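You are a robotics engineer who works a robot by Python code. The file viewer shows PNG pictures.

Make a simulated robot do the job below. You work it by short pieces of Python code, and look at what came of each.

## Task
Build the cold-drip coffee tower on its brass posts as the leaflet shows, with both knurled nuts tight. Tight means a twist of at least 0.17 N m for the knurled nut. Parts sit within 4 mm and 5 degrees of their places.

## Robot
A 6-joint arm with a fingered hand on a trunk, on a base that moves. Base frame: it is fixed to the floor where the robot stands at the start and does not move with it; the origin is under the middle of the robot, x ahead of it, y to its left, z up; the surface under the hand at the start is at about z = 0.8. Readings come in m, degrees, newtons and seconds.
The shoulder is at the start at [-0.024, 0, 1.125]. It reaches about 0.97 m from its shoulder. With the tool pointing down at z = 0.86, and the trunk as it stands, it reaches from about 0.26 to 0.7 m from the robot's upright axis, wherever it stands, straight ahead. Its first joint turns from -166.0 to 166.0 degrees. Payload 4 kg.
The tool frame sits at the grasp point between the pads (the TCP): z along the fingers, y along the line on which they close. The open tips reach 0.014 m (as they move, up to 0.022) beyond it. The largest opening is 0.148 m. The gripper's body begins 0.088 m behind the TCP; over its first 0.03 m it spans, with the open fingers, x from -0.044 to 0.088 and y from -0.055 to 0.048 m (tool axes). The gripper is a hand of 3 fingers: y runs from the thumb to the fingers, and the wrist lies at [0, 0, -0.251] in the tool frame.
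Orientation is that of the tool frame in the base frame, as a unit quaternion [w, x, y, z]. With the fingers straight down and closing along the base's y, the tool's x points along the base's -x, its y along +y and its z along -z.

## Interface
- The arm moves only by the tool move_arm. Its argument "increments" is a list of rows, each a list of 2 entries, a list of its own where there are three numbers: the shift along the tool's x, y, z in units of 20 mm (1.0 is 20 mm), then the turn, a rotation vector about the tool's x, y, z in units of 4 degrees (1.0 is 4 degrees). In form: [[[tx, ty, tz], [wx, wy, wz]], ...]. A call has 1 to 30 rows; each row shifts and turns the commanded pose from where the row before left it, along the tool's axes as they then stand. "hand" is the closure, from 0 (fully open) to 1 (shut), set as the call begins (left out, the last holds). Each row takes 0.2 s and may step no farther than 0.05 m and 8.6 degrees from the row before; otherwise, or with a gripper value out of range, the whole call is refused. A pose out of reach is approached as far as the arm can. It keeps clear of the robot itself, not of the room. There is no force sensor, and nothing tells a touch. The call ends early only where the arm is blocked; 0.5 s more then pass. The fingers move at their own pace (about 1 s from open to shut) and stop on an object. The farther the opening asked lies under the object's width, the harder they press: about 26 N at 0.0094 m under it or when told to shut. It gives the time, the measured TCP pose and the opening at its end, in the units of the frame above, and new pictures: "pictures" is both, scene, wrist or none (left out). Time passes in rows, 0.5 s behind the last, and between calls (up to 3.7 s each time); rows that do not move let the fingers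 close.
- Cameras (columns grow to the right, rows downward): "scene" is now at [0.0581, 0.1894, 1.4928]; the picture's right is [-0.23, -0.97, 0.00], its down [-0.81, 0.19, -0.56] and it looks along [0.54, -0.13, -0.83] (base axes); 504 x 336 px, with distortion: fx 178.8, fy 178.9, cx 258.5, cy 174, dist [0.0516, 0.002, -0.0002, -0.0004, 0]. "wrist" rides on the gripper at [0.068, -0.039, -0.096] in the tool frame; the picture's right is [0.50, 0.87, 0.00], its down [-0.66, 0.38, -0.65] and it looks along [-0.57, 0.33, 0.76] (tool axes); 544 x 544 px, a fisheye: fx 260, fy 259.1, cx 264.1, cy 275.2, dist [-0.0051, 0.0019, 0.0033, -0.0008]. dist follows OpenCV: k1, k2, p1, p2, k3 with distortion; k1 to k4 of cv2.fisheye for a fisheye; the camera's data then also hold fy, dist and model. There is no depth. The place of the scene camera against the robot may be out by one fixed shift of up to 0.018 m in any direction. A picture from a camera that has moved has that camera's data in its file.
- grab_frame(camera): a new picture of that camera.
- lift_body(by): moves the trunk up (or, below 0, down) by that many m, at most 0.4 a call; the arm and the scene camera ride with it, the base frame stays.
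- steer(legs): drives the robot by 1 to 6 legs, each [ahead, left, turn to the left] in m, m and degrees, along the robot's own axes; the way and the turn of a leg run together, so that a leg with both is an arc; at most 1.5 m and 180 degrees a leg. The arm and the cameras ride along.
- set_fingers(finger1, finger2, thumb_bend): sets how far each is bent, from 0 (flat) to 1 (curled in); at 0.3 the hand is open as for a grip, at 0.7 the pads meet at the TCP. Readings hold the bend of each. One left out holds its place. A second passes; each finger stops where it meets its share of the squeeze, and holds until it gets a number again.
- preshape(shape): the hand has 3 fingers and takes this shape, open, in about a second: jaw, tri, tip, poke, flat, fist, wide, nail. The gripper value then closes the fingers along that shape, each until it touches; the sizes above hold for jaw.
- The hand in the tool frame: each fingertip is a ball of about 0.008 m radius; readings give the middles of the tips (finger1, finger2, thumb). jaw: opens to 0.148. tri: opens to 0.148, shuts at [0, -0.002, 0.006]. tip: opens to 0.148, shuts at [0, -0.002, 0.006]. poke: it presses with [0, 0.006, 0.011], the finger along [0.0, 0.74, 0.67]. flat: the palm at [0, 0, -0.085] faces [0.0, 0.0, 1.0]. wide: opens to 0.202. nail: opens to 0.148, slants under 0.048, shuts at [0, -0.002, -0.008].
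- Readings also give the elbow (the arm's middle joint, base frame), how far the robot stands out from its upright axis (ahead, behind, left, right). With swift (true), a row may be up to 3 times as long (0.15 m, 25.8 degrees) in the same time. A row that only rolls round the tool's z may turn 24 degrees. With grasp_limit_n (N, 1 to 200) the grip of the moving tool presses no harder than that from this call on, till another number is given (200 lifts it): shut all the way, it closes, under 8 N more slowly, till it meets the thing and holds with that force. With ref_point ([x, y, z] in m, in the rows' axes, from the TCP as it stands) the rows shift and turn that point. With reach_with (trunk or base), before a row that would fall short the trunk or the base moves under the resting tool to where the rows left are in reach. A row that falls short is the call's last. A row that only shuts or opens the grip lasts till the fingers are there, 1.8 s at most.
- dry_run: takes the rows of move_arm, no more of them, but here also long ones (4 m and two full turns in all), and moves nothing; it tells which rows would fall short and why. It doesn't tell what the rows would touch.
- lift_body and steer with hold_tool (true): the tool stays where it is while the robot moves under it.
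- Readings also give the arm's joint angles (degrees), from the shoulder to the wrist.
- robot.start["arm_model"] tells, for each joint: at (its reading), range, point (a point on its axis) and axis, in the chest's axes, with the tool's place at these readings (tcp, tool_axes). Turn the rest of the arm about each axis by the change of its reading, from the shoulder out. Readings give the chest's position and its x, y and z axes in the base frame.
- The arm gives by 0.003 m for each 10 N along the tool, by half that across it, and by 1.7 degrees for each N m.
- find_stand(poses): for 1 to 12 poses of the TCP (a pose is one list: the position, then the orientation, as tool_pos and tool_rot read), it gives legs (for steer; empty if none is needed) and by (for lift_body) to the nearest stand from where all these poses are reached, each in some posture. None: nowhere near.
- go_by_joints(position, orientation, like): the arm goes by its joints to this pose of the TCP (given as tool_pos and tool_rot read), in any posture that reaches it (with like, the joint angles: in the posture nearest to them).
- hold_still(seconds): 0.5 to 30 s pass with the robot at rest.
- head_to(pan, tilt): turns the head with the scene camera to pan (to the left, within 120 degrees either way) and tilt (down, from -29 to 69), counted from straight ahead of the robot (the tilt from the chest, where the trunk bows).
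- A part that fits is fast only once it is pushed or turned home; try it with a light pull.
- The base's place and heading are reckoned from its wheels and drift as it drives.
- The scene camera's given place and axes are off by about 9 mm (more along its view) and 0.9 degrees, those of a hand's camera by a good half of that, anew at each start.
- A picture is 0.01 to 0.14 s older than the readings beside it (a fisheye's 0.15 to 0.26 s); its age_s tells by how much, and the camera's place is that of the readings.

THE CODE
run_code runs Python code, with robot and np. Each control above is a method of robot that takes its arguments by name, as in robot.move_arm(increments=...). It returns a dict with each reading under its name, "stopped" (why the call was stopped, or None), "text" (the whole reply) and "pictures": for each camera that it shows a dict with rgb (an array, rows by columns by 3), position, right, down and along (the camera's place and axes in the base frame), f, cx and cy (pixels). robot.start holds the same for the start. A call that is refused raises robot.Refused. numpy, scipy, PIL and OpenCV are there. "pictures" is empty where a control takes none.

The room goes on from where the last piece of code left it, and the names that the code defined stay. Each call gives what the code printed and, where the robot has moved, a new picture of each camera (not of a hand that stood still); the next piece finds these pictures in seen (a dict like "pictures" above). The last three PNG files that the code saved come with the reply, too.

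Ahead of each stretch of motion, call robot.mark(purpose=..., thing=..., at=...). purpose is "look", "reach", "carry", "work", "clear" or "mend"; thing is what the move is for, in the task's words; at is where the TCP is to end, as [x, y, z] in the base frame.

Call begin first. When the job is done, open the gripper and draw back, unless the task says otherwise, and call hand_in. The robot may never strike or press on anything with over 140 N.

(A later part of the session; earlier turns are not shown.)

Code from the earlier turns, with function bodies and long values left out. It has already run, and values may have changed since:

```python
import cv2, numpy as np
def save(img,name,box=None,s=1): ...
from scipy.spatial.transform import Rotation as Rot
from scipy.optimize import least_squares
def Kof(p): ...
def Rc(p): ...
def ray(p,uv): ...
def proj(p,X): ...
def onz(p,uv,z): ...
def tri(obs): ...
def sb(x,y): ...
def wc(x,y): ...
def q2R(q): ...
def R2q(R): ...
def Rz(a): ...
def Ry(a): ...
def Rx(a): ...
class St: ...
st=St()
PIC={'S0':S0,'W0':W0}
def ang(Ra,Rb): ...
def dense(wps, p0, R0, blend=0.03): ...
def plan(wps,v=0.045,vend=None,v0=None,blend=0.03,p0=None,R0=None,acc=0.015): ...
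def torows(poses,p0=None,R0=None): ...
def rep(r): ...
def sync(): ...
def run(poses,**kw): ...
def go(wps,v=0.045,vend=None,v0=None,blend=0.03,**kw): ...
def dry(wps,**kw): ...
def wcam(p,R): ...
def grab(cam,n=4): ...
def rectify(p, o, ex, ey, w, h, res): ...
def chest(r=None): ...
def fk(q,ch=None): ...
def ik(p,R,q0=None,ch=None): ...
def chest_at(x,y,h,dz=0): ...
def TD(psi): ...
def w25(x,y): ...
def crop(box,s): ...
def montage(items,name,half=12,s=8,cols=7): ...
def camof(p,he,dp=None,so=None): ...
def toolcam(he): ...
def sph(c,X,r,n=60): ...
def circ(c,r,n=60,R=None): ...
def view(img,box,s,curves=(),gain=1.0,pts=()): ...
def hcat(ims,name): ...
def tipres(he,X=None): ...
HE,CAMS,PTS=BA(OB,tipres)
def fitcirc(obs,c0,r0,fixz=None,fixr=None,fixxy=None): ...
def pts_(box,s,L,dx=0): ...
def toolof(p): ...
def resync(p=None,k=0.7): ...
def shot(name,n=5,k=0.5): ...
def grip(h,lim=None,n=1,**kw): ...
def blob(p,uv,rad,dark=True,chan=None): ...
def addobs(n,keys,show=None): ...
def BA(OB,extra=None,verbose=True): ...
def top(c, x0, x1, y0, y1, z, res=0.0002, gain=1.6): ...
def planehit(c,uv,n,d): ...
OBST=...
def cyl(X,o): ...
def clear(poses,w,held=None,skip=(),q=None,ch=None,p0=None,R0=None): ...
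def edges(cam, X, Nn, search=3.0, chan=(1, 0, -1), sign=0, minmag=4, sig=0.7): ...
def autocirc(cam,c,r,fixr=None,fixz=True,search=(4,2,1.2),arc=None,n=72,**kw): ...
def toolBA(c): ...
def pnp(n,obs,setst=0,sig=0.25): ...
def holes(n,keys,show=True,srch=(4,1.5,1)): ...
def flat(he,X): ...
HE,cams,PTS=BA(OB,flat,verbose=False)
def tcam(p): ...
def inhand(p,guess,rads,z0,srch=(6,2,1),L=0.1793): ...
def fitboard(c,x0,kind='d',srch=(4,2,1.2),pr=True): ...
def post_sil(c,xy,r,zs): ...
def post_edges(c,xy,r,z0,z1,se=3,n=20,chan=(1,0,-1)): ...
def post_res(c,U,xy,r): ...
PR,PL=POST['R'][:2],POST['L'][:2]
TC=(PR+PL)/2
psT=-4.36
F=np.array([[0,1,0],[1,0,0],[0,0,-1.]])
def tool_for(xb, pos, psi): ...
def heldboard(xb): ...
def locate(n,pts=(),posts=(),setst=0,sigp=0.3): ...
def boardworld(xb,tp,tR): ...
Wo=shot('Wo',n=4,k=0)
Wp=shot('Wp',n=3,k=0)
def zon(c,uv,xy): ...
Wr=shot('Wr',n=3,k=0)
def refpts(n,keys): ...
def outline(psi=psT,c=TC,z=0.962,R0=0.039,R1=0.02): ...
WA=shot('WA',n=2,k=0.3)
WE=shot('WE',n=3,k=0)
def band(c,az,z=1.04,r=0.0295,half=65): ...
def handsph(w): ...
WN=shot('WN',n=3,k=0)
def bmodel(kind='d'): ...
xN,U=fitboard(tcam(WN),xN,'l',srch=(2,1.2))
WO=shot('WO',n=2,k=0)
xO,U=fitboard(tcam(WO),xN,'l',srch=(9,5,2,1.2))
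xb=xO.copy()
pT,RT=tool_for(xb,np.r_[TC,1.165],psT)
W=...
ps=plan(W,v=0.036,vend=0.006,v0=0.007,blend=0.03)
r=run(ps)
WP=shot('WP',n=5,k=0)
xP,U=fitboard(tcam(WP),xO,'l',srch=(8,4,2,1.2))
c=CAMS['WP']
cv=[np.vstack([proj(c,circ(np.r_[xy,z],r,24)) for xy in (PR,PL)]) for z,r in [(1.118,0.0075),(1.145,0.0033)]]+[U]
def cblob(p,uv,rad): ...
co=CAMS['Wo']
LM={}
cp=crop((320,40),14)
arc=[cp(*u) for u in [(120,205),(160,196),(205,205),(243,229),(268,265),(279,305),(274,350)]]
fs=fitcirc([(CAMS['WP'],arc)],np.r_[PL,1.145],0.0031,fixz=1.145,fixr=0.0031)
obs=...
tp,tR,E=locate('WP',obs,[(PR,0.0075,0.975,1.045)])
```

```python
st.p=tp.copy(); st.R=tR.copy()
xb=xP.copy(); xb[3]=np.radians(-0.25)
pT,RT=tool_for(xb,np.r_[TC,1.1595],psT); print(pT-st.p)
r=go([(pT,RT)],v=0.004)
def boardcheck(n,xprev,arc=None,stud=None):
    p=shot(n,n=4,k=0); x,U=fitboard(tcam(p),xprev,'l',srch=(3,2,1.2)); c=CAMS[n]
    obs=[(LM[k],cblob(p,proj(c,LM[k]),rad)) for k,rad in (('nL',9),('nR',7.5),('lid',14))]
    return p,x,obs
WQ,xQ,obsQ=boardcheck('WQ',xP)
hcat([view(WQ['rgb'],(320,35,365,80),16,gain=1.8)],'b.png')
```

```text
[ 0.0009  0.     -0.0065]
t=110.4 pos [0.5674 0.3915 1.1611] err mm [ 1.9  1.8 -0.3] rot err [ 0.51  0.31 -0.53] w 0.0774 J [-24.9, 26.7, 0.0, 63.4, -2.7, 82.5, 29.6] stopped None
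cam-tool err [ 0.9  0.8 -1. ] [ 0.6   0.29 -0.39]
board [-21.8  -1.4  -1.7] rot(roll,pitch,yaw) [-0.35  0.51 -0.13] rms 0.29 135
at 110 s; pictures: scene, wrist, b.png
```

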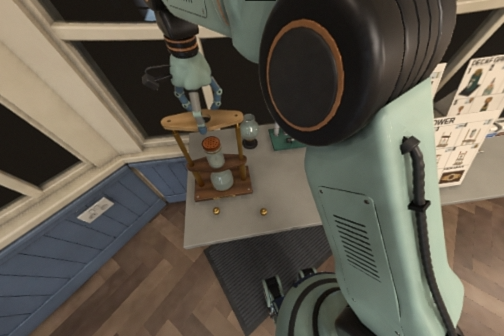

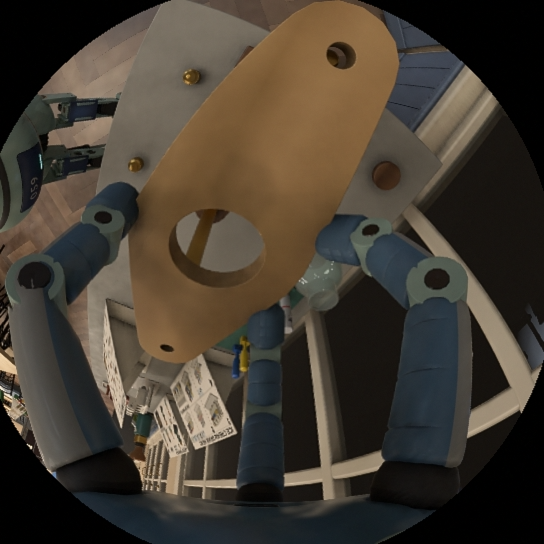

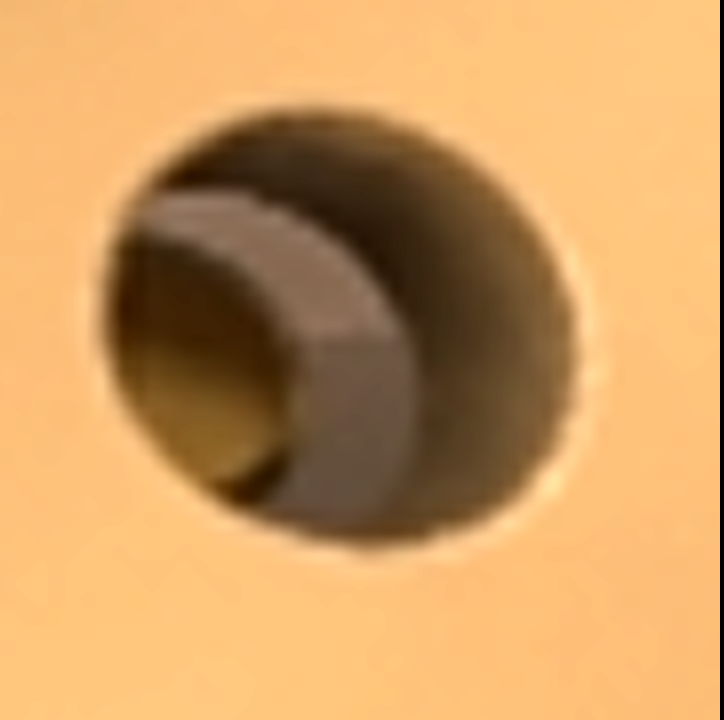

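```python
cq=crop((320,35),16); arc=[cq(*u) for u in [(140,228),(200,238),(250,272),(290,330),(306,400),(296,462),(272,495)]]
fs=fitcirc([(CAMS['WQ'],arc)],np.r_[PL,1.144],0.004,fixz=1.144,fixr=0.004); print(fs)
obs=[(np.r_[PL,1.144],proj(CAMS['WQ'],fs[0]))]+obsQ
tp,tR,E=locate('WQ',obs,[(PR,0.0075,0.98,1.045)])
print([(proj(CAMS['WQ'],X)-uv).round(2) for X,uv in obs])
cb,Rb=boardworld(xQ,tp,tR)
hb=[cq(*u) for u in [(160,192),(230,185),(310,220),(380,290),(420,380),(405,480)]]
for t in (0.011,0.012,0.013): print(t,fitcirc([(CAMS['WQ'],hb)],np.r_[PL,1.148],0.0047,fixz=(cb+Rb@[0,0.08965,-t])[2],fixr=0.0047),cb+Rb@[0,0.08965,-t])
```

```text
(array([0.5512, 0.4803, 1.144 ]), 0.004, 0.17)
loc WQ [-1.3 -0.  -0.4] [-0.47 -0.49  0.32] cost 20.8 [37] tool [0.5661 0.3899 1.1607] -cmd [ 0.6  0.3 -0.6] [ 0.13 -0.2  -0.07]
[array([-0.14, -0.21]), array([0.09, 0.2 ]), array([0.09, 0.26]), array([-0.13,  0.17])]
hole L [0.5512 0.4796 1.1589] off [0.7 0.1] hole R [0.5373 0.3008 1.1587] off [0.5 0.4] tilt [ 0.04 -0.07 -0.09]
0.011 (array([0.5514, 0.4796, 1.1479]), 0.0047, 0.23) [0.5512 0.4796 1.1479]
0.012 (array([0.5516, 0.4799, 1.1469]), 0.0047, 0.25) [0.5512 0.4796 1.1469]
0.013 (array([0.5518, 0.4801, 1.1459]), 0.0047, 0.28) [0.5512 0.4796 1.1459]
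at 110 s; pictures: none, as the robot has not moved
```

```python
st.p=tp.copy(); st.R=tR.copy()
p1=st.p+[-0.0007,-0.0003,-0.001]
r=go([(p1,None),(p1+[0,0,-0.008],None)],v=0.002,blend=0.001); print(r['fingertips'])
WR,xR,obsR=boardcheck('WR',xQ)
tp,tR,E=locate('WR',obsR,[(PR,0.0075,0.98,1.04)]); cb,Rb=boardworld(xR,tp,tR)
hcat([view(WR['rgb'],(320,35,365,80),14,gain=1.8),view(WR['rgb'],(145,330,190,365),14,gain=1.8)],'b.png')
```

```text
t=111.6 pos [0.5653 0.3896 1.1511] err mm [-0.1 -0.  -0.6] rot err [ 0.38  0.5  -0.46] w 0.0774 J [-24.7, 26.4, 0.0, 65.4, -2.7, 80.7, 29.5] stopped None
[[0.0276, 0.0183, 0.0049], [-0.0274, 0.0188, 0.0047], [-0.0002, -0.0662, 0.0052]]
cam-tool err [ 0.2  0.8 -0.4] [ 0.47  0.44 -0.31]
board [-21.9  -1.4  -1.7] rot(roll,pitch,yaw) [-0.38  0.29 -0.13] rms 0.34 130
loc WR [ 0.4 -0.7 -0.2] [-0.07 -0.07 -0.  ] cost 5.0 [37] tool [0.5661 0.3897 1.1513] -cmd [ 0.7  0.  -0.5] [ 0.4   0.37 -0.31]
hole L [0.5517 0.4794 1.1501] off [ 1.2 -0.1] hole R [0.5368 0.3007 1.1489] off [-0.1  0.4] tilt [ 0.4   0.07 -0.4 ]
at 112 s; pictures: scene, wrist, b.png
```

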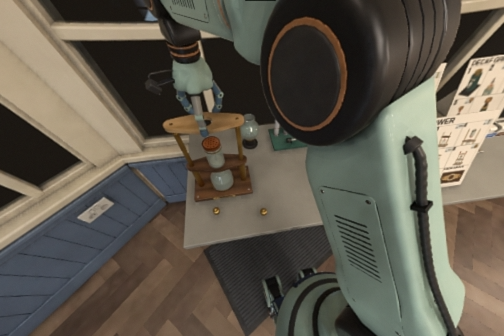

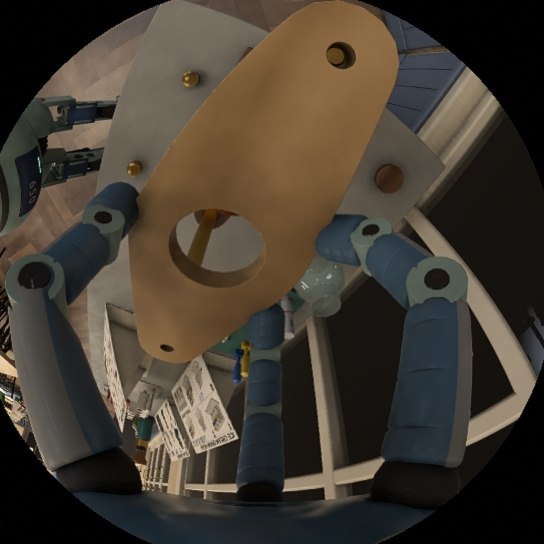

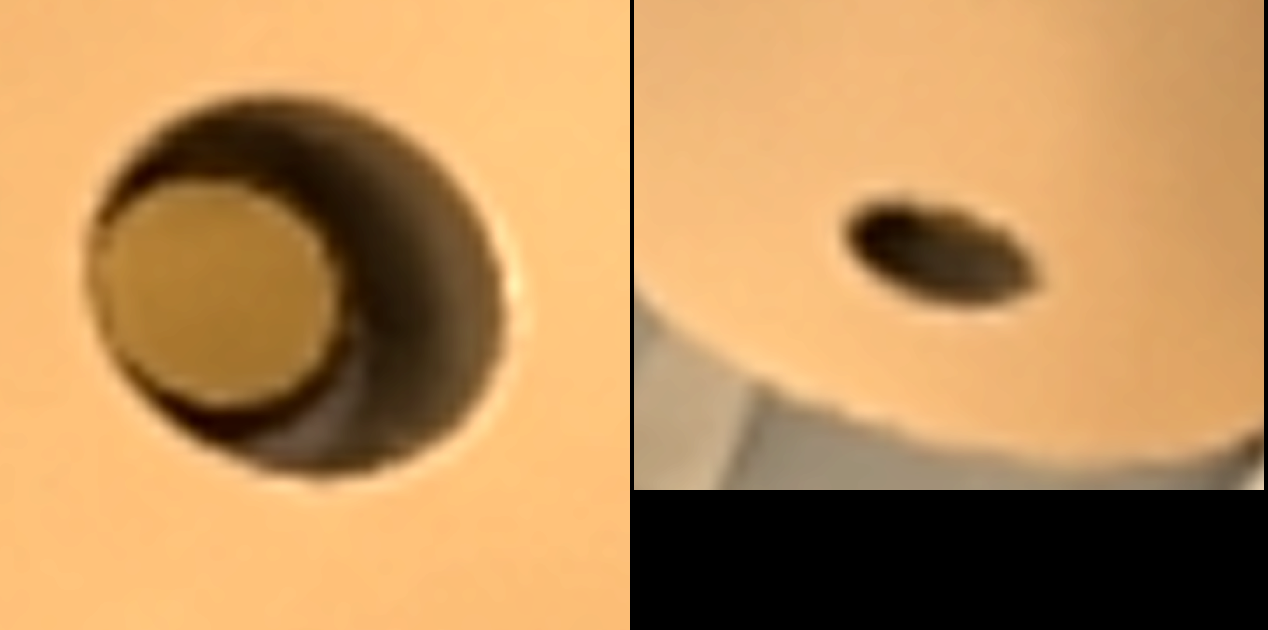

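```python
p1=st.p+[-0.0004,0,-0.002]; R1=Rz(0.25)@Rx(-0.25)@st.R
r=go([(p1,R1),(p1+[0,0,-0.0195],R1)],v=0.004,v0=0.002,vend=0.003,blend=0.001); print(r['fingertips'])
WS,xS,obsS=boardcheck('WS',xR)
hcat([view(WS['rgb'],(315,20,385,85),10,gain=1.5),view(WS['rgb'],(140,330,195,380),12,gain=1.5)],'b.png')
```

```text
t=113.0 pos [0.566  0.3895 1.1332] err mm [ 1.  -0.1  3. ] rot err [ 0.06  0.44 -0.23] w 0.0775 J [-24.8, 26.9, 0.0, 67.6, -3.1, 78.4, 29.3] stopped None
[[0.0276, 0.0183, 0.0049], [-0.0274, 0.0188, 0.0047], [-0.0002, -0.0662, 0.0052]]
cam-tool err [-1.2 -0.5  3.9] [ 0.24  0.41 -0.19]
board [-22.   -1.2  -1.6] rot(roll,pitch,yaw) [-0.61  0.27 -0.06] rms 0.41 102
at 113 s; pictures: scene, wrist, b.png
```

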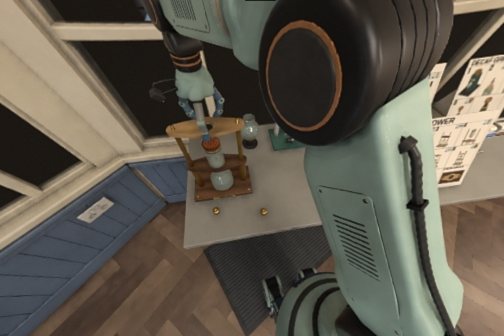

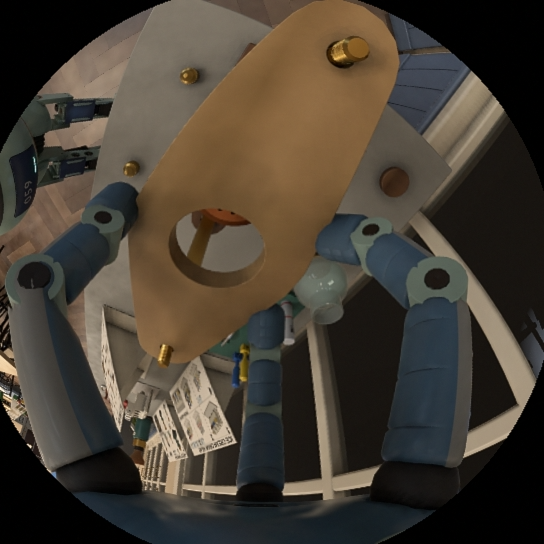

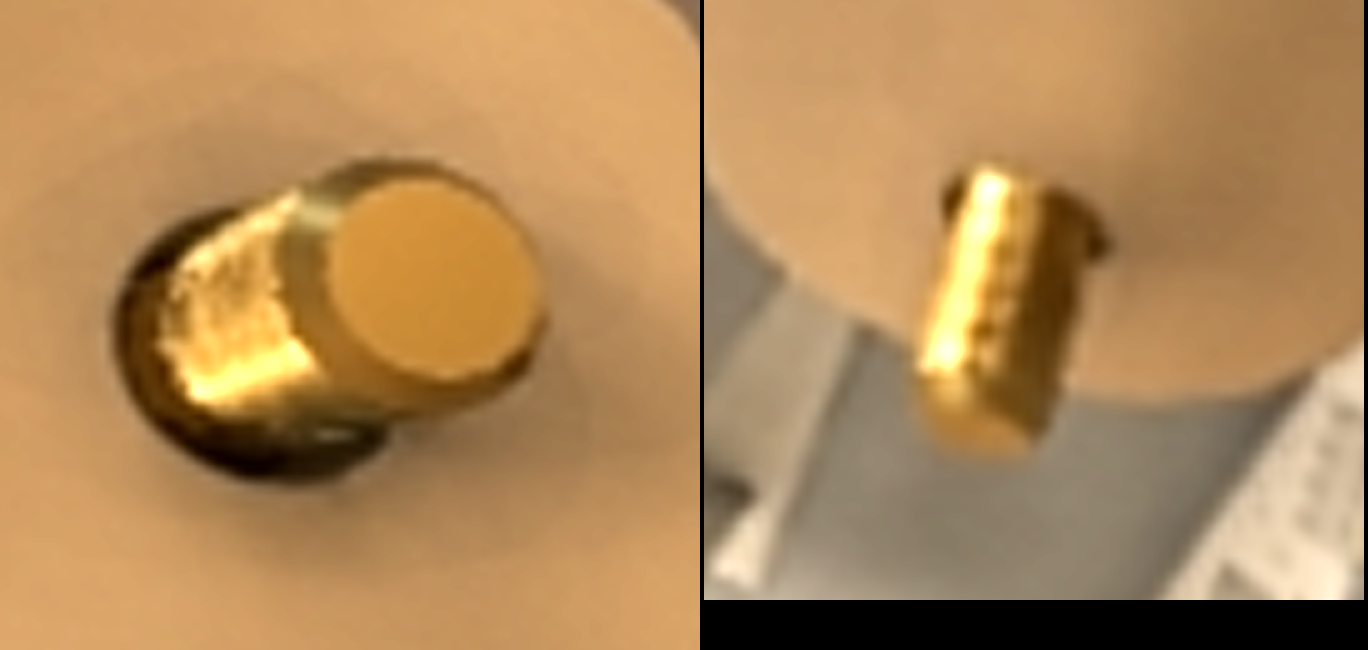

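```python
tp,tR,E=locate('WS',obsS+[(np.r_[PL,1.145],np.array(crop((315,20),10)(433,280))),(np.r_[PR,1.145],np.array(crop((140,330),12)(983-704,432)))],[(PR,0.0075,0.98,1.03)]); cb,Rb=boardworld(xS,tp,tR)
robot.mark(purpose='clear',thing='light shelf',at=[0.56,0.39,1.18])
r=run([(st.p+[0,0,0.0015],st.R)]+[(st.p+[0,0,0.003],st.R)]*3,hand=0.1); print(r['fingertips'])
WT=shot('WT',n=3,k=0.4); xT,U=fitboard(tcam(WT),xS,'l',srch=(4,2,1.2))
C=CAMS
hcat([view(WA['rgb'],(405,185,465,245),9,gain=1.7),view(PIC['W6']['rgb'],(100,148,155,203),9,gain=1.7),view(Wr['rgb'],(112,48,162,98),9,gain=1.7)],'a.png')
hcat([view(WT['rgb'],(40,0,500,400),2.2,[U],gain=1.2)],'b.png')
```

```text
loc WS [ 1.3 -0.3 -1.6] [-0.09 -0.04  0.06] cost 11.3 [35] tool [0.5653 0.3888 1.1327] -cmd [ 0.2 -0.9  2.5] [ 0.15  0.36 -0.14]
hole L [0.5499 0.4786 1.1304] off [-0.6 -0.9] hole R [0.5366 0.2998 1.1315] off [-0.3 -0.6] tilt [-0.34  0.06  0.09]
t=114.3 pos [0.566  0.3891 1.1327] err mm [ 1.  -0.5 -0.5] rot err [ 0.06  0.6  -0.23] w 0.1324 J [-24.8, 26.8, 0.0, 67.8, -3.2, 78.3, 29.4] stopped None
[[0.0643, 0.0378, 0.005], [-0.0648, 0.0397, 0.0065], [0.0, -0.0769, 0.0053]]
resync [-0.6 -0.2 -0.4] [ 0.06  0.58 -0.16]
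board [-21.1  -1.1  -0.4] rot(roll,pitch,yaw) [-0.46  0.08 -0.09] rms 0.37 101
at 114 s; pictures: scene, wrist, a.png, b.png
```

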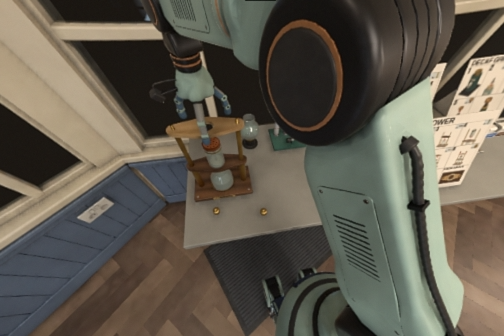

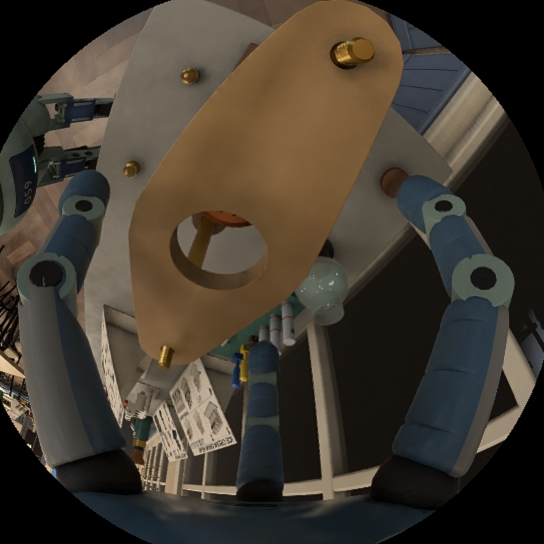

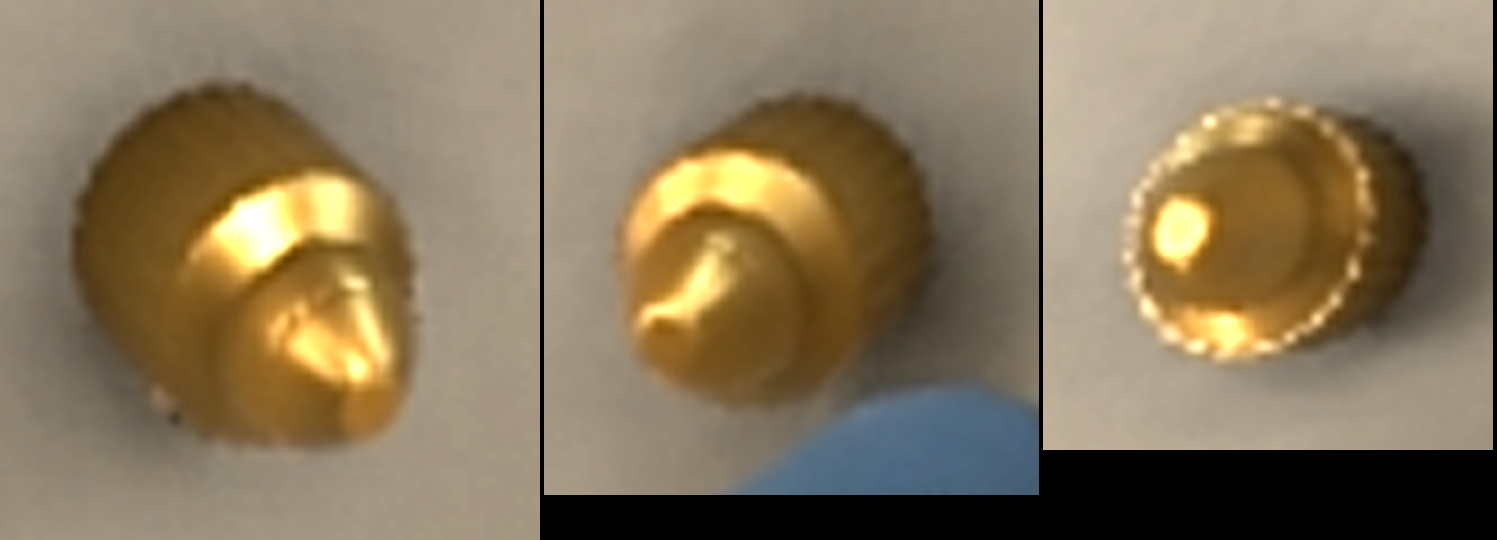

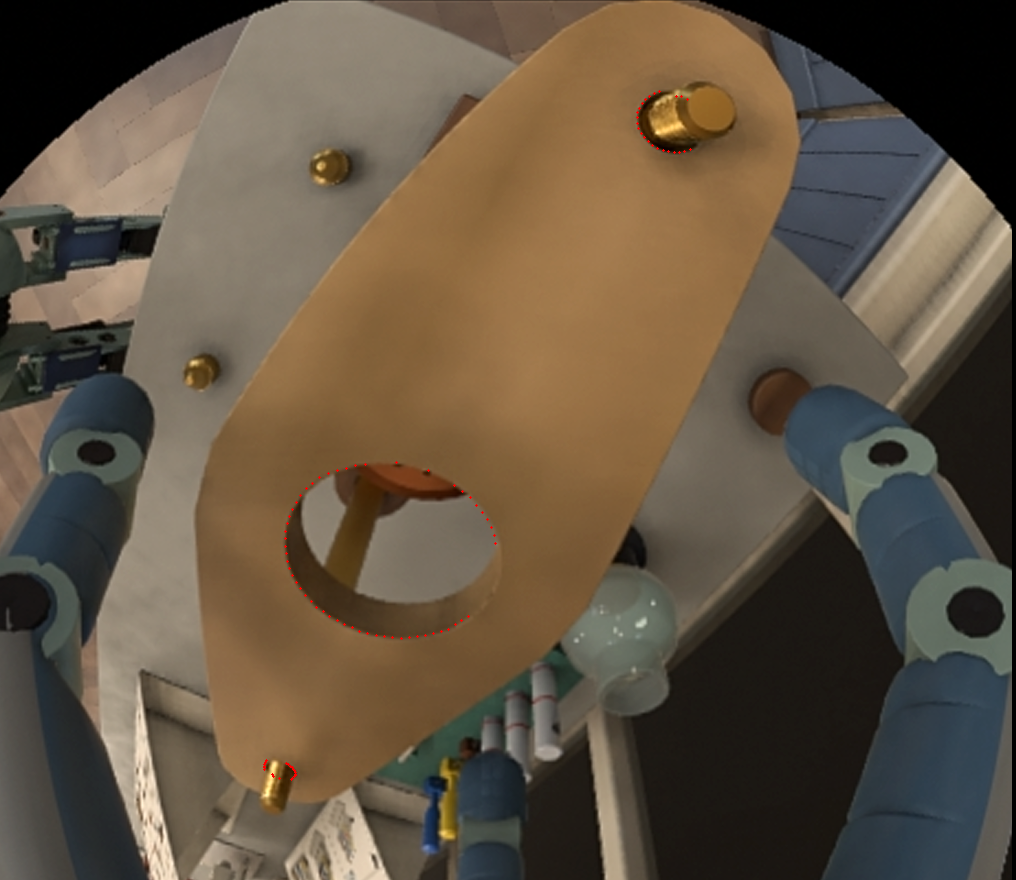

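```python
ca=crop((405,185),9); c6=crop((100,148),9); cr=crop((112,48),9)
X,res=tri([(C['WA'],ca(368,408)),(C['W6'],c6(666-544,350))]); print('tip R',X,res); NR=X[:2]
print('foot',fitcirc([(C['WA'],[ca(*u) for u in [(74,250),(100,160),(160,103),(225,82),(290,108)]]),(C['W6'],[c6(x-544,y) for x,y in [(760,105),(820,93),(890,135),(932,230)]])],np.r_[NR,0.8],0.0135,fixz=0.7995))
print('knurl top',fitcirc([(C['WA'],[ca(*u) for u in [(190,255),(250,192),(320,172),(380,195),(412,290)]]),(C['W6'],[c6(x-544,y) for x,y in [(620,250),(660,172),(740,148),(820,195),(760,408)]])],np.r_[NR,0.82],0.0135,fixxy=NR))
print('cone base',fitcirc([(C['WA'],[ca(*u) for u in [(222,360),(260,285),(330,245)]]),(C['W6'],[c6(x-544,y) for x,y in [(650,245),(715,213),(790,265),(800,330)]])],np.r_[NR,0.825],0.009,fixxy=NR))
print('nut L',fitcirc([(C['Wr'],[cr(x-1043,y) for x,y in [(1128,250),(1160,155),(1270,102),(1350,150),(1368,235),(1320,325),(1225,355),(1160,330)]])],np.r_[0.42,0.434,0.82],0.0135,fixz=0.819))
hcat([view(WE['rgb'],(5,340,65,430),11,gain=1.8),view(Wp['rgb'],(330,10,440,90),7,gain=1.2)],'a.png')
```

```text
tip R [0.3725 0.2525 0.8302] [array([-0.2,  1.2]), array([ 0. , -1.1])]
foot (array([0.3716, 0.2529, 0.7995]), 0.0123, 0.61)
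knurl top (array([0.3725, 0.2525, 0.8162]), 0.0132, 0.55)
cone base (array([0.3725, 0.2525, 0.82  ]), 0.0085, 0.57)
nut L (array([0.4233, 0.4363, 0.819 ]), 0.0133, 0.19)
at 114 s; pictures: a.png
```

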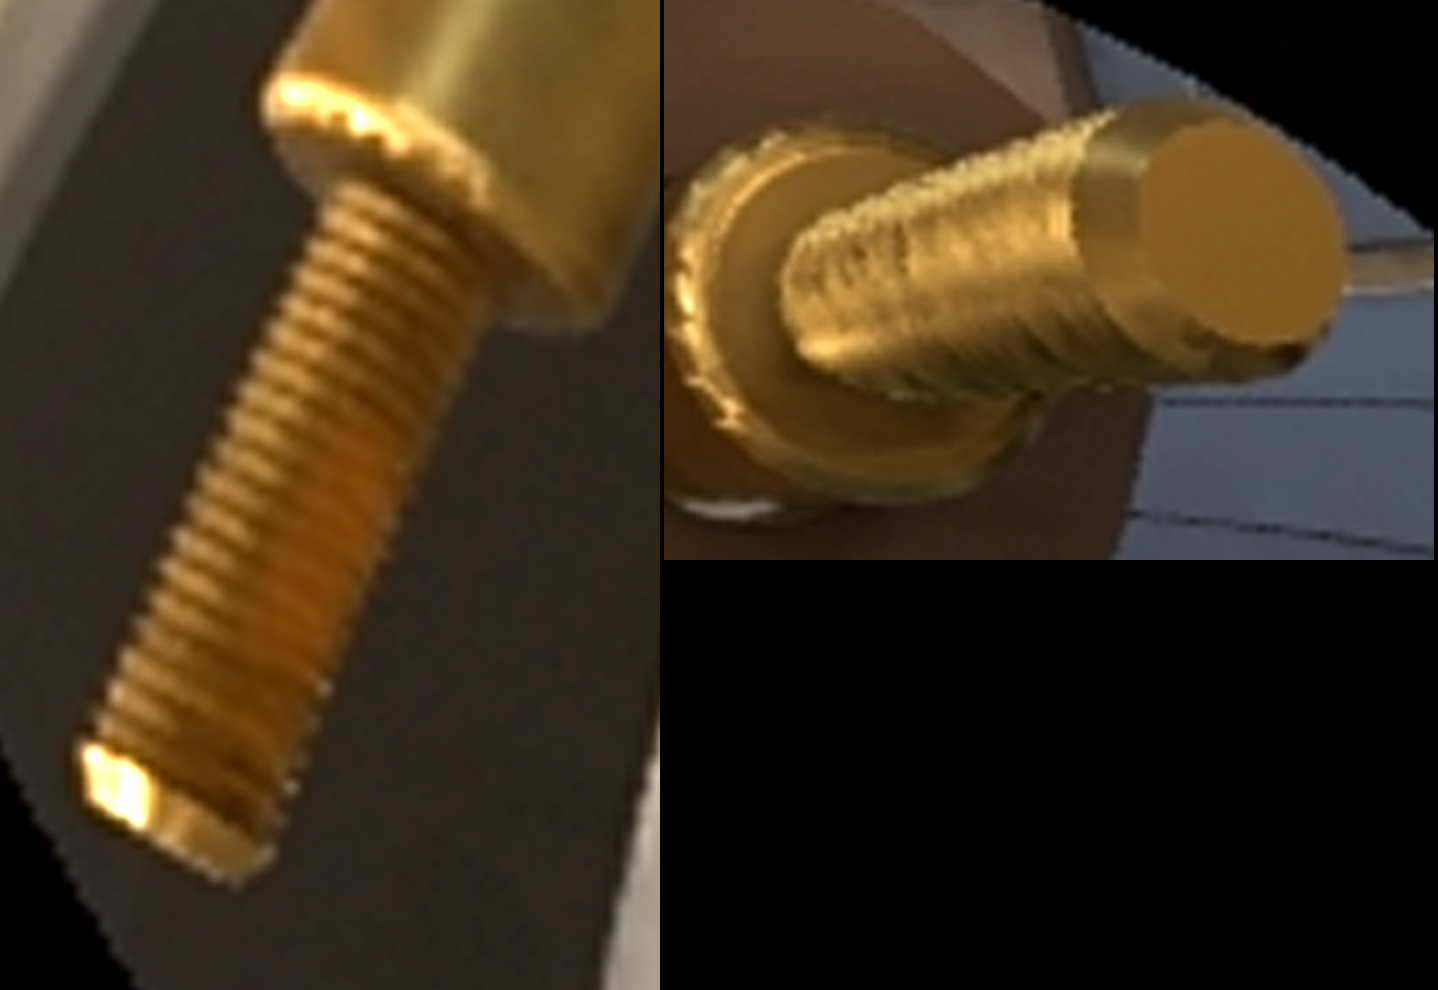

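```python
NL=np.array([0.4225,0.4355]); NR=np.array([0.372,0.2527])
for nm,z0,z1 in (('shelf',0.95,0.962),('top',1.119,1.131)):
    for i,t in enumerate(np.linspace(-1,1,9)): OBST[nm+str(i)]=(TC+t*(PL-TC),z0,z1,0.041-0.02*abs(t))
for k in ('shelfR','shelfC','shelfL'): OBST.pop(k)
OBST['carafeB']=(TC,0.82,0.88,0.044)
for i,t in enumerate(np.linspace(-1.1,1.1,12)): OBST['plate%d'%i]=(TC+t*(PL-TC)+[-0.045,0.003],0.8,0.82,0.022)
_clear=clear
def clear(poses,w,held=None,skip=(),q=None,ch=None,p0=None,R0=None):
    S=handsph(w); best={}; q=np.array(st.r['joint angles']) if q is None else q; prev=(st.p if p0 is None else p0,st.R if R0 is None else R0); emax=0; Q=[]
    if held is not None: S=np.vstack([S,held])
    for i,(p,R) in enumerate(poses):
        q,e=ik(p,R,q,ch); emax=max(emax,e); Q.append(q); pts=fk(q,ch)[2]
        arm=np.array([pts[5]+(pts[3]-pts[5])*t for t in np.linspace(0.1,1,8)])
        for t in (0.5,1):
            X=np.vstack([S[:,:3]@R.T+prev[0]+(p-prev[0])*t,arm]); rr=np.r_[S[:,3],np.full(8,0.055)]
            for k,o in OBST.items():
                g=k.rstrip('0123456789')
                if g in skip: continue
                d=cyl(X,o)-rr; j=d.argmin()
                if g not in best or d[j]<best[g][0]: best[g]=(round(float(d[j]),3),i,int(j))
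        prev=(p,R)
    Q=np.array(Q); print(len(poses),'rows; clear',{k:v for k,v in best.items() if v[0]<0.045},'ik',round(emax,1),'qend',q.round(),'J7',Q[:,6].min().round(),Q[:,6].max().round(),'J6min',np.abs(Q[:,5]).min().round())
    return q
W1_=[(st.p+[-0.002,0,0.04],None),((0.50,0.40,1.175),TD(10))]
ps1=plan(W1_,blend=0.015,v0=0.01,v=0.035,vend=0.03); q=clear(ps1,0.133)
W2_=[((0.41,0.42,1.16),TD(40)),((0.405,0.43,1.0),TD(85)),((NL[0],NL[1],0.88),TD(125)),((NL[0],NL[1],0.855),TD(125))]
ps2=plan(W2_,blend=0.03,v0=0.03,v=0.048,vend=0.008,p0=ps1[-1][0],R0=ps1[-1][1]); clear(ps2+[(np.r_[NL,0.8165],TD(125))],0.07,q=q,p0=ps1[-1][0],R0=ps1[-1][1])
print(robot.dry_run(increments=torows(ps1+ps2+[(np.r_[NL,0.8165],TD(125))]))['text'])
```

```text
5 rows; clear {'postR': (0.032, 4, 23), 'postL': (0.014, 3, 11), 'top': (0.003, 0, 35)} ik 0.0 qend [-29.  17.   0.  77.  -4.  79.  20.] J7 20.0 29.0 J6min 79.0
17 rows; clear {'carafe': (0.044, 16, 27), 'tube': (0.039, 16, 43), 'shelf': (0.036, 16, 39), 'top': (0.023, 1, 23), 'carafeB': (0.03, 16, 27), 'plate': (0.012, 16, 31)} ik 0.0 qend [-35.  40.   0. 108. -10.  27. -82.] J7 -83.0 15.0 J6min 27.0
every row is in reach
fingertips at the last pose, as now bent (base frame): [[0.348, 0.431, 0.811], [0.454, 0.505, 0.811], [0.467, 0.374, 0.81]]
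at 114 s; pictures: scene, wrist
```

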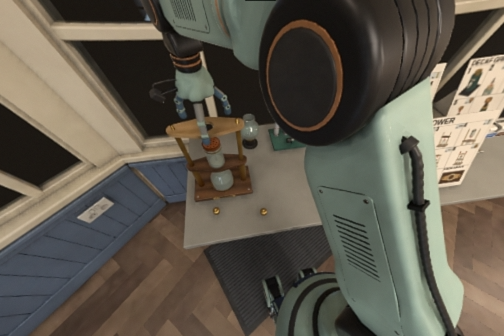

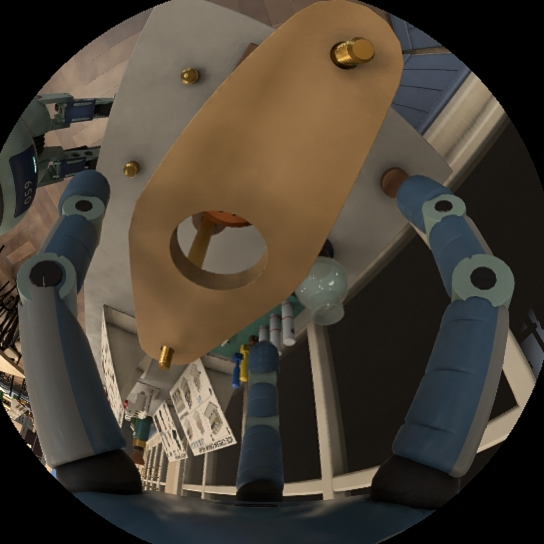

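```python
r=run(ps1)
robot.mark(purpose='reach',thing='knurled nut',at=[float(NL[0]),float(NL[1]),0.8165])
r=run(ps2,hand=0.66); print(r['fingertips'])
def settle_shot(n,k=0,nf=3):
    robot.grab_frame(camera='wrist'); robot.grab_frame(camera='wrist'); return shot(n,n=nf,k=k)
WU=settle_shot('WU',0.4); c=CAMS['WU']
hcat([view(WU['rgb'],(180,130,350,300),6,[proj(c,circ(np.r_[NL,0.8162],0.0132,30)),proj(c,circ(np.r_[NL,0.7995],0.0132,30)),proj(c,np.r_[NL,0.8302])],gain=1.4)],'a.png')
```

```text
t=115.8 pos [0.4996 0.4009 1.1773] err mm [-0.4  0.9  2.3] rot err [ 0.07  0.09 -0.02] w 0.1338 J [-29.4, 17.1, 0.0, 76.7, -3.6, 79.6, 19.7] stopped None
t=119.3 pos [0.4244 0.4377 0.8542] err mm [ 1.9  2.2 -0.8] rot err [ 0.22  0.07 -0.09] w 0.0502 J [-35.1, 35.2, 0.0, 107.6, -8.0, 31.2, -83.4] stopped None
[[0.0291, 0.0164, 0.006], [-0.029, 0.0173, 0.0055], [-0.0001, -0.0331, 0.0055]]
resync [ 0.9  3.  -1.6] [0.14 0.12 0.02]
at 119 s; pictures: scene, wrist, a.png
```

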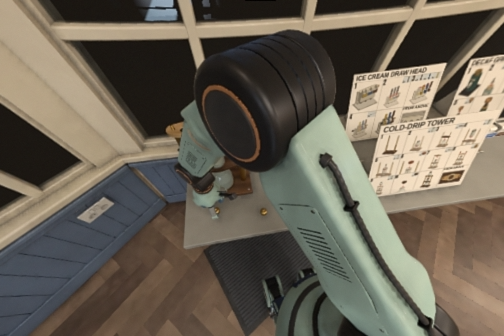

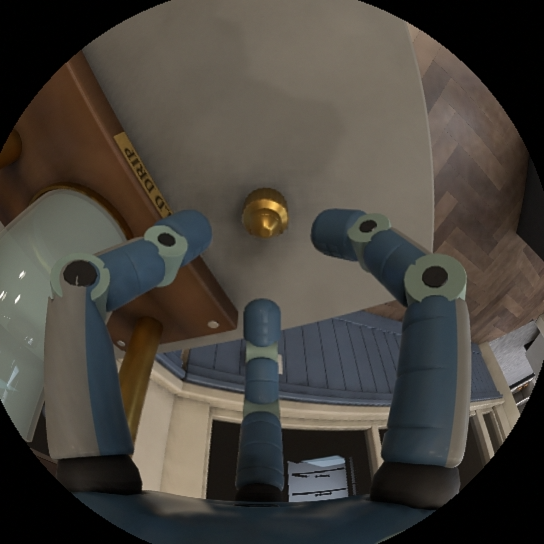

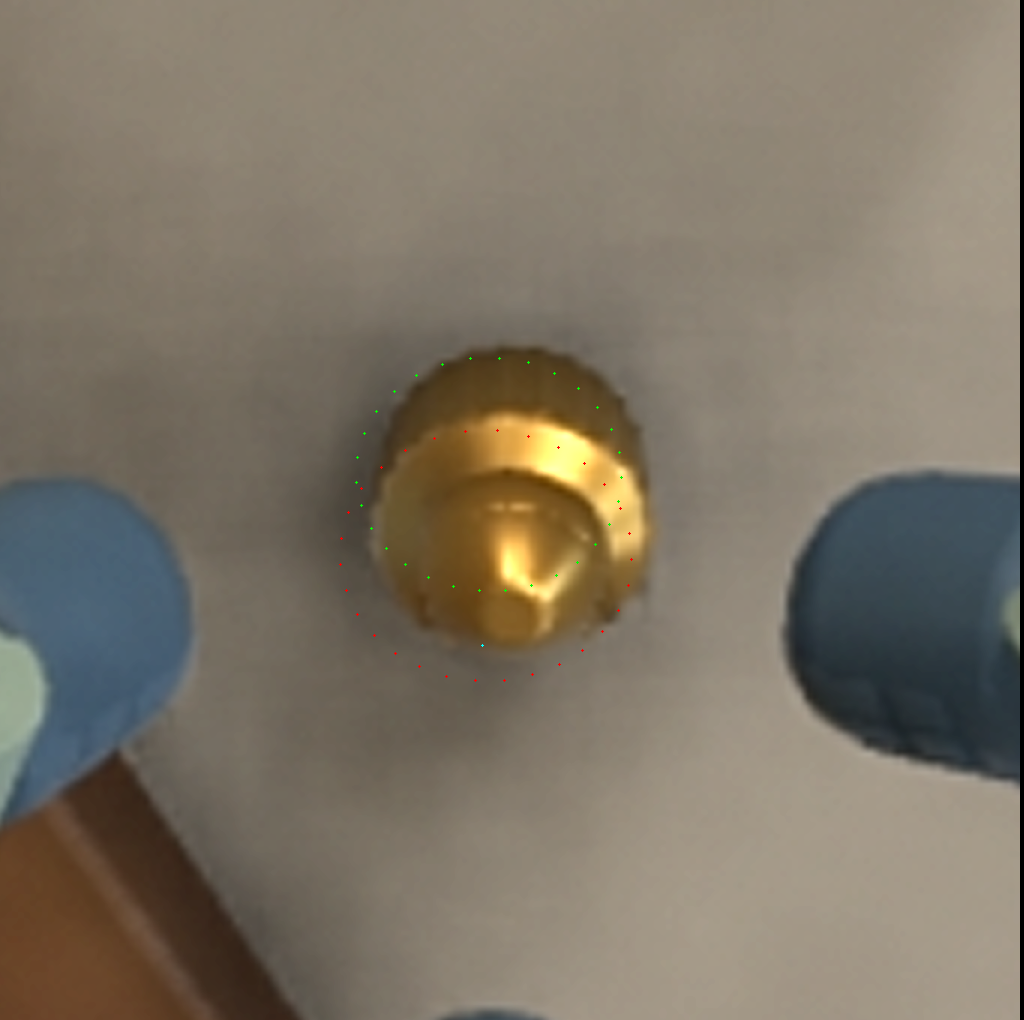

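```python
tc=tcam(WU); cu=crop((180,130),6)
kt=[cu(*u) for u in [(369,525),(400,458),(455,423),(512,413),(575,425),(625,462),(654,525),(640,592),(420,615)]]
ft=[cu(*u) for u in [(512,347),(450,360),(400,405),(575,361),(620,400)]]
print('knurl',fitcirc([(tc,kt)],(0,0,-0.038),0.0132,fixr=0.0132),fitcirc([(tc,kt)],(0,0,-0.038),0.0132,fixz=-0.038))
print('foot',fitcirc([(tc,ft)],(0,0,-0.055),0.0132,fixz=-0.055,fixr=0.0128)); print('tip',onz(tc,cu(511,618),-0.0245))
tp,tR,E=locate('WU',refpts('WU',['sFL']),[(PL,0.0114,0.835,0.9)])
c=CAMS['WU']; print(fitcirc([(c,kt)],np.r_[NL,0.8162],0.0132,fixz=0.8162),onz(c,cu(511,618),0.8302),fitcirc([(c,ft)],np.r_[NL,0.8],0.0132,fixz=0.7995))
```

```text
knurl (array([-0.0002,  0.0027, -0.0426]), 0.0132, 0.5) (array([-0.0015,  0.005 , -0.038 ]), 0.0127, 0.5)
foot (array([-0.0013,  0.0042, -0.055 ]), 0.0128, 0.07)
tip [-0.0015  0.0049 -0.0245]
sFL [ 4.1 -2.5] loc WU [ 2.6 -0.8  2. ] [ 0.01 -0.06 -0.05] cost 8.7 [16] tool [0.4256 0.4382 0.855 ] -cmd [2.8 1.5 0.7] [0.01 0.07 0.08]
(array([0.4225, 0.4346, 0.8162]), 0.0128, 0.5) [0.4226 0.4344 0.8302] (array([0.4229, 0.435 , 0.7995]), 0.0128, 0.06)
at 119 s; pictures: none, as the robot has not moved
```

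```python
st.p=tp.copy(); st.R=Rot.from_matrix([tR,st.R]).mean().as_matrix()
NL=np.array([0.4227,0.4348])
r=go([(np.r_[NL,0.835],TD(125)),(np.r_[NL,0.8165],TD(125))],v=0.012,vend=0.004,blend=0.008)
WV=settle_shot('WV',0,2)
tp,tR,E=locate('WV',refpts('WV',['sFL']),[(PL,0.0114,0.835,0.9)])
hcat([view(WV['rgb'],(200,180,330,320),5,gain=1.4)],'a.png')
```

```text
t=120.6 pos [0.421  0.4341 0.8141] err mm [-1.7 -0.7 -2.4] rot err [ 0.11  0.03 -0.09] w 0.0502 J [-34.6, 39.4, 0.0, 108.2, -9.3, 26.4, -82.4] stopped None
cam-tool err [-3.2 -0.3  0.2] [0.08 0.09 0.05]
sFL [2.6 8.5] loc WV [ 2.4  0.5 -7.1] [-0.07 -0.01  0.03] cost 21.5 [5] tool [0.4219 0.435  0.8096] -cmd [-0.8  0.2 -6.9] [0.01 0.08 0.08]
at 121 s; pictures: scene, wrist, a.png
```

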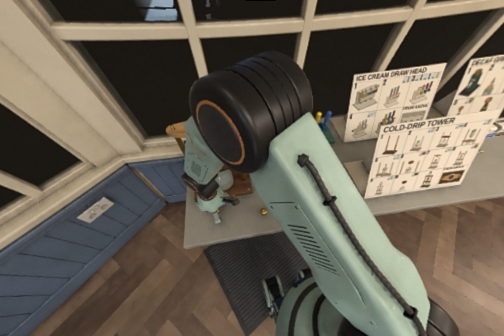

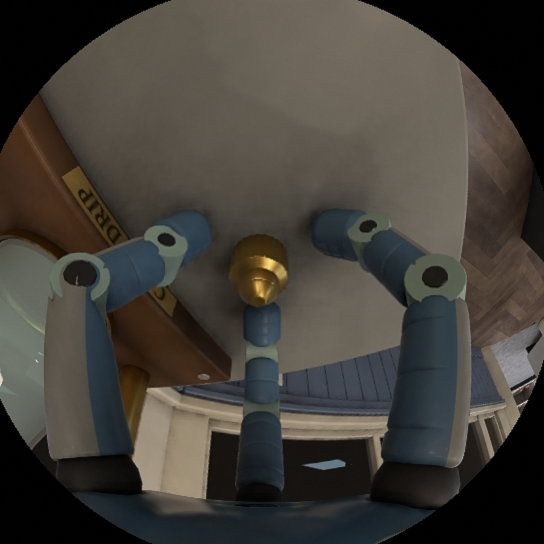

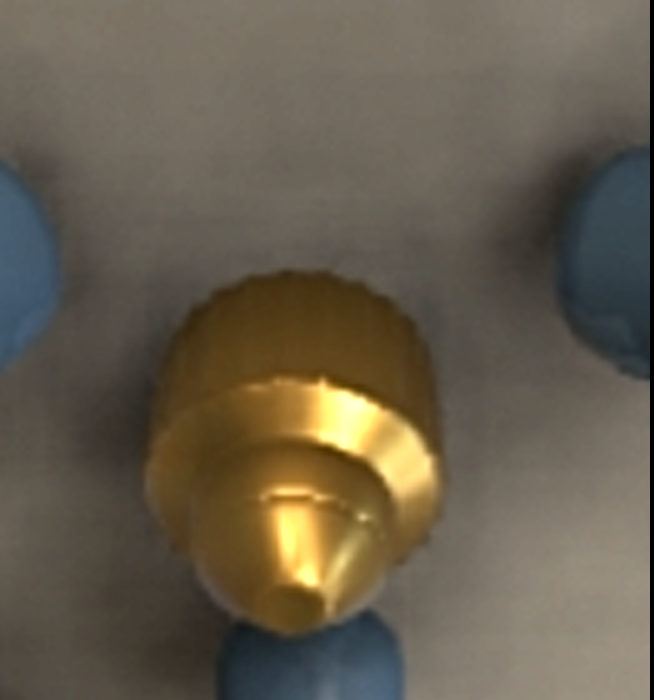

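```python
tc=tcam(WV); cw=crop((200,180),5)
kt=[cw(*u) for u in [(145,480),(175,422),(230,388),(292,378),(360,390),(415,428),(444,485),(425,540),(165,535)]]
ft=[cw(*u) for u in [(300,269),(240,280),(190,318),(360,282),(410,318)]]
def nutfit(tc,kt,ft,tip,x0,H1=0.0167,H2=0.0307,r=0.0128):
    def res(cen,uv):
        X=onz(tc,uv,cen[2]).reshape(-1,3); d=X-cen; n=d/np.linalg.norm(d,axis=1)[:,None]
        a=proj(tc,cen+r*n).reshape(-1,2); t=proj(tc,cen+r*n+1e-4*np.cross([0,0,1],n)).reshape(-1,2)-a; t/=np.linalg.norm(t,axis=1)[:,None]
        e=np.array(uv).reshape(-1,2)-a; return e[:,0]*t[:,1]-e[:,1]*t[:,0]
    s=least_squares(lambda x:np.r_[res(x+[0,0,H1],kt),res(x,ft),proj(tc,x+[0,0,H2])-tip],x0,x_scale=1e-3); print('nut foot',(s.x*1e3).round(1),s.fun.round(1)); return s.x
x=nutfit(tc,kt,ft,cw(296,604),[0,0,-0.016])
c=CAMS['WV']; print(refpts('WV',['sFL']),proj(camof(WV,HE),PTS['sFL']), onz(tc,(204,376.5),x[2]+0.0215), st.R@F@(onz(tc,(204,376.5),x[2]+0.0215)-x)+np.r_[NL,0.7995])
hcat([view(WV['rgb'],(180,350,240,400),10,gain=1.6)],'a.png')
```

```text
nut foot [  0.1  -2.8 -15.4] [-1.1 -0.2  0.   0.1  0.1  0.3 -0.5 -0.3 -0.6  0.1  0.1  0.3  0.2  0.1 -1.   1.2]
sFL [2. 1.] [('sFL', array([204.951 , 381.7129]))] [202.1259 372.4023] [ 0.0099 -0.1011  0.0061] [0.4976 0.4991 0.821 ]
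at 121 s; pictures: a.png
```

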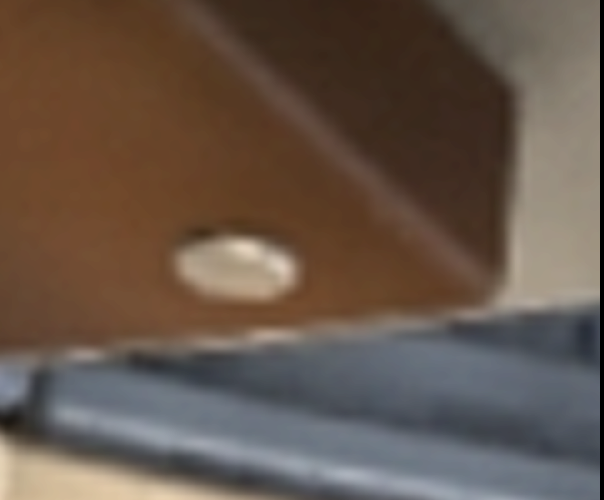

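```python
st.p=np.r_[NL,0.7995]-st.R@F@x
p1=np.r_[NL,0.8163]
r=run([(p1,st.R)]*2)
r=grip(1.0,26,n=2)
WW=settle_shot('WW',0,3)
hcat([view(WW['rgb'],(190,190,340,340),6,gain=1.5)],'a.png')
```

```text
t=121.1 pos [0.4226 0.4357 0.8171] err mm [-0.1  0.9  0.8] rot err [ 0.07  0.14 -0.09] w 0.0502 J [-34.6, 39.5, 0.0, 107.6, -9.1, 26.9, -82.5] stopped None
t=122.9 pos [0.4227 0.4357 0.8168] err mm [0.  0.9 0.5] rot err [ 0.11  0.03 -0.09] w 0.0216 J [-34.6, 39.5, 0.0, 107.6, -9.1, 26.9, -82.5] stopped None
[0.65, 0.65, 0.65] [[0.0159, 0.0091, 0.0053], [-0.0166, 0.0085, 0.0046], [0.0001, -0.0158, 0.0049]]
cam-tool err [-0.4  0.5  0.2] [0.09 0.04 0.09]
at 123 s; pictures: scene, wrist, a.png
```

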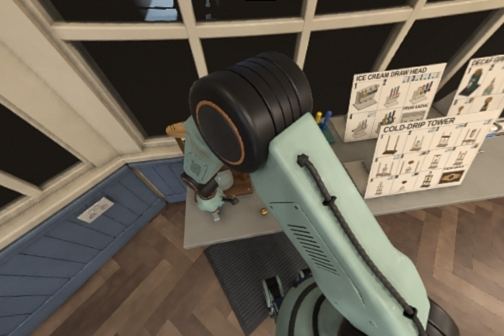

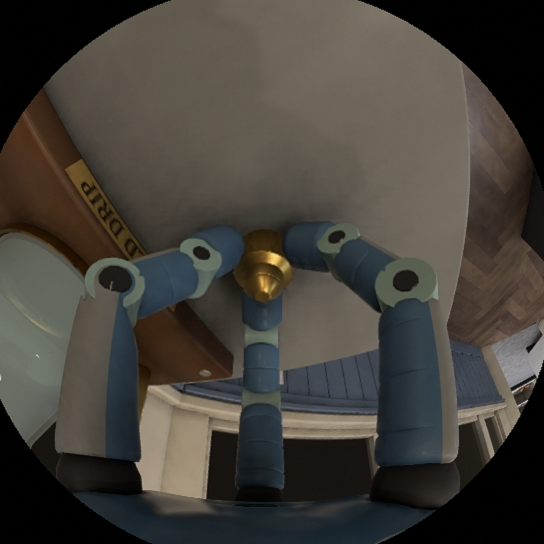

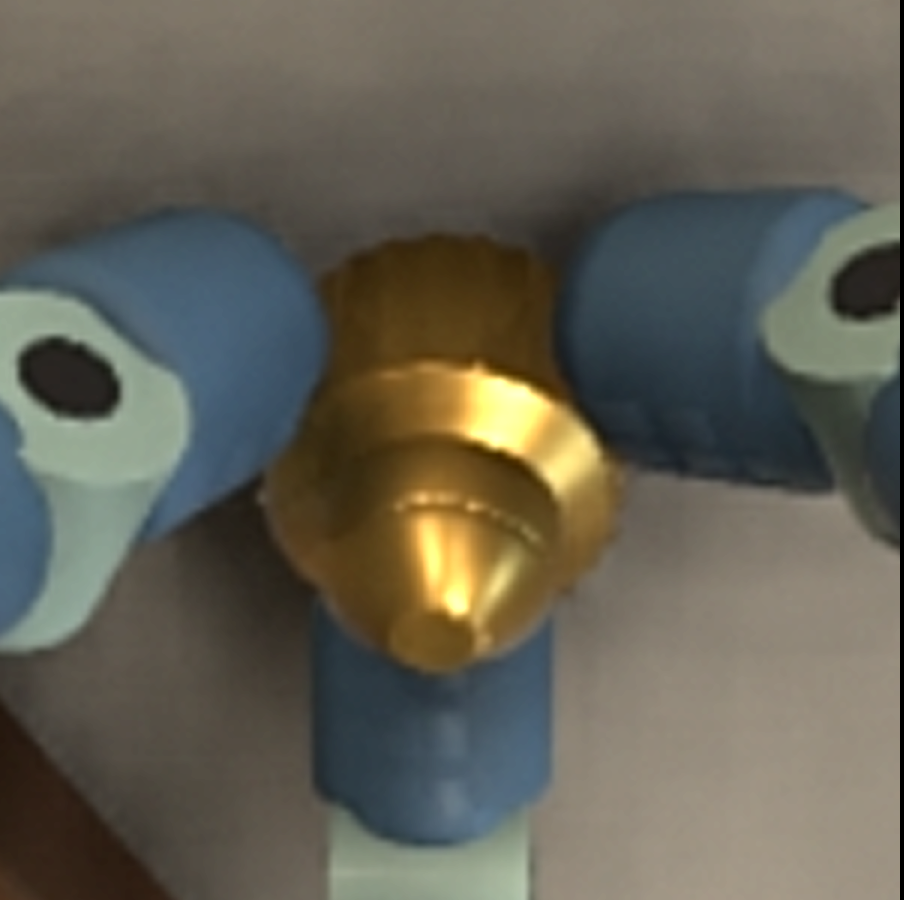

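```python
cx_=crop((190,190),6)
kt=[cx_(*u) for u in [(262,495),(295,415),(365,374),(440,363),(515,378),(580,420),(622,495),(590,575),(300,570)]]
ft=[cx_(*u) for u in [(445,233),(385,242),(335,270),(500,243),(545,266)]]
xnut=nutfit(tcam(WW),kt,ft,cx_(432,640),[0,0,-0.016])
def psi_for(p,j7,psi0):
    for i in range(3):
        q,e=ik(np.array(p),TD(psi0),[-30,30,0,60,0,80,j7]); psi0+=q[6]-j7
    return psi0
psA=psi_for(np.r_[PL,1.168],-164,195); print(psA)
W=[(np.r_[NL,0.85],None),((0.42,0.45,1.05),TD(150)),((0.44,0.47,1.185),TD(178)),((0.52,0.478,1.187),TD(psA)),(np.r_[PL,1.183],None),(np.r_[PL,1.169],None)]
ps=plan(W,v=0.042,vend=0.006,v0=0.008,blend=0.03); clear(ps,0.022,np.array([[0,0,0.006,0.013]]))
print(robot.dry_run(increments=torows(ps))['text'])
```

```text
nut foot [  0.6   0.1 -15.7] [-0.3 -0.4 -0.   0.1  0.4  0.5 -0.9 -0.9  0.6 -0.2 -0.1  0.3 -0.   0.2  0.8  0.8]
197.4920663188207
16 rows; clear {'postL': (0.004, 15, 44), 'tube': (0.039, 0, 43), 'shelf': (0.031, 3, 27), 'top': (0.019, 15, 44), 'carafeB': (0.034, 0, 27), 'plate': (0.026, 0, 31)} ik 0.0 qend [ -34.   33.    0.   52.   -4.   89. -164.] J7 -164.0 -83.0 J6min 28.0
every row is in reach
fingertips at the last pose, as now bent (base frame): [[0.546, 0.461, 1.166], [0.536, 0.492, 1.166], [0.565, 0.484, 1.166]]
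at 123 s; pictures: scene, wrist
```

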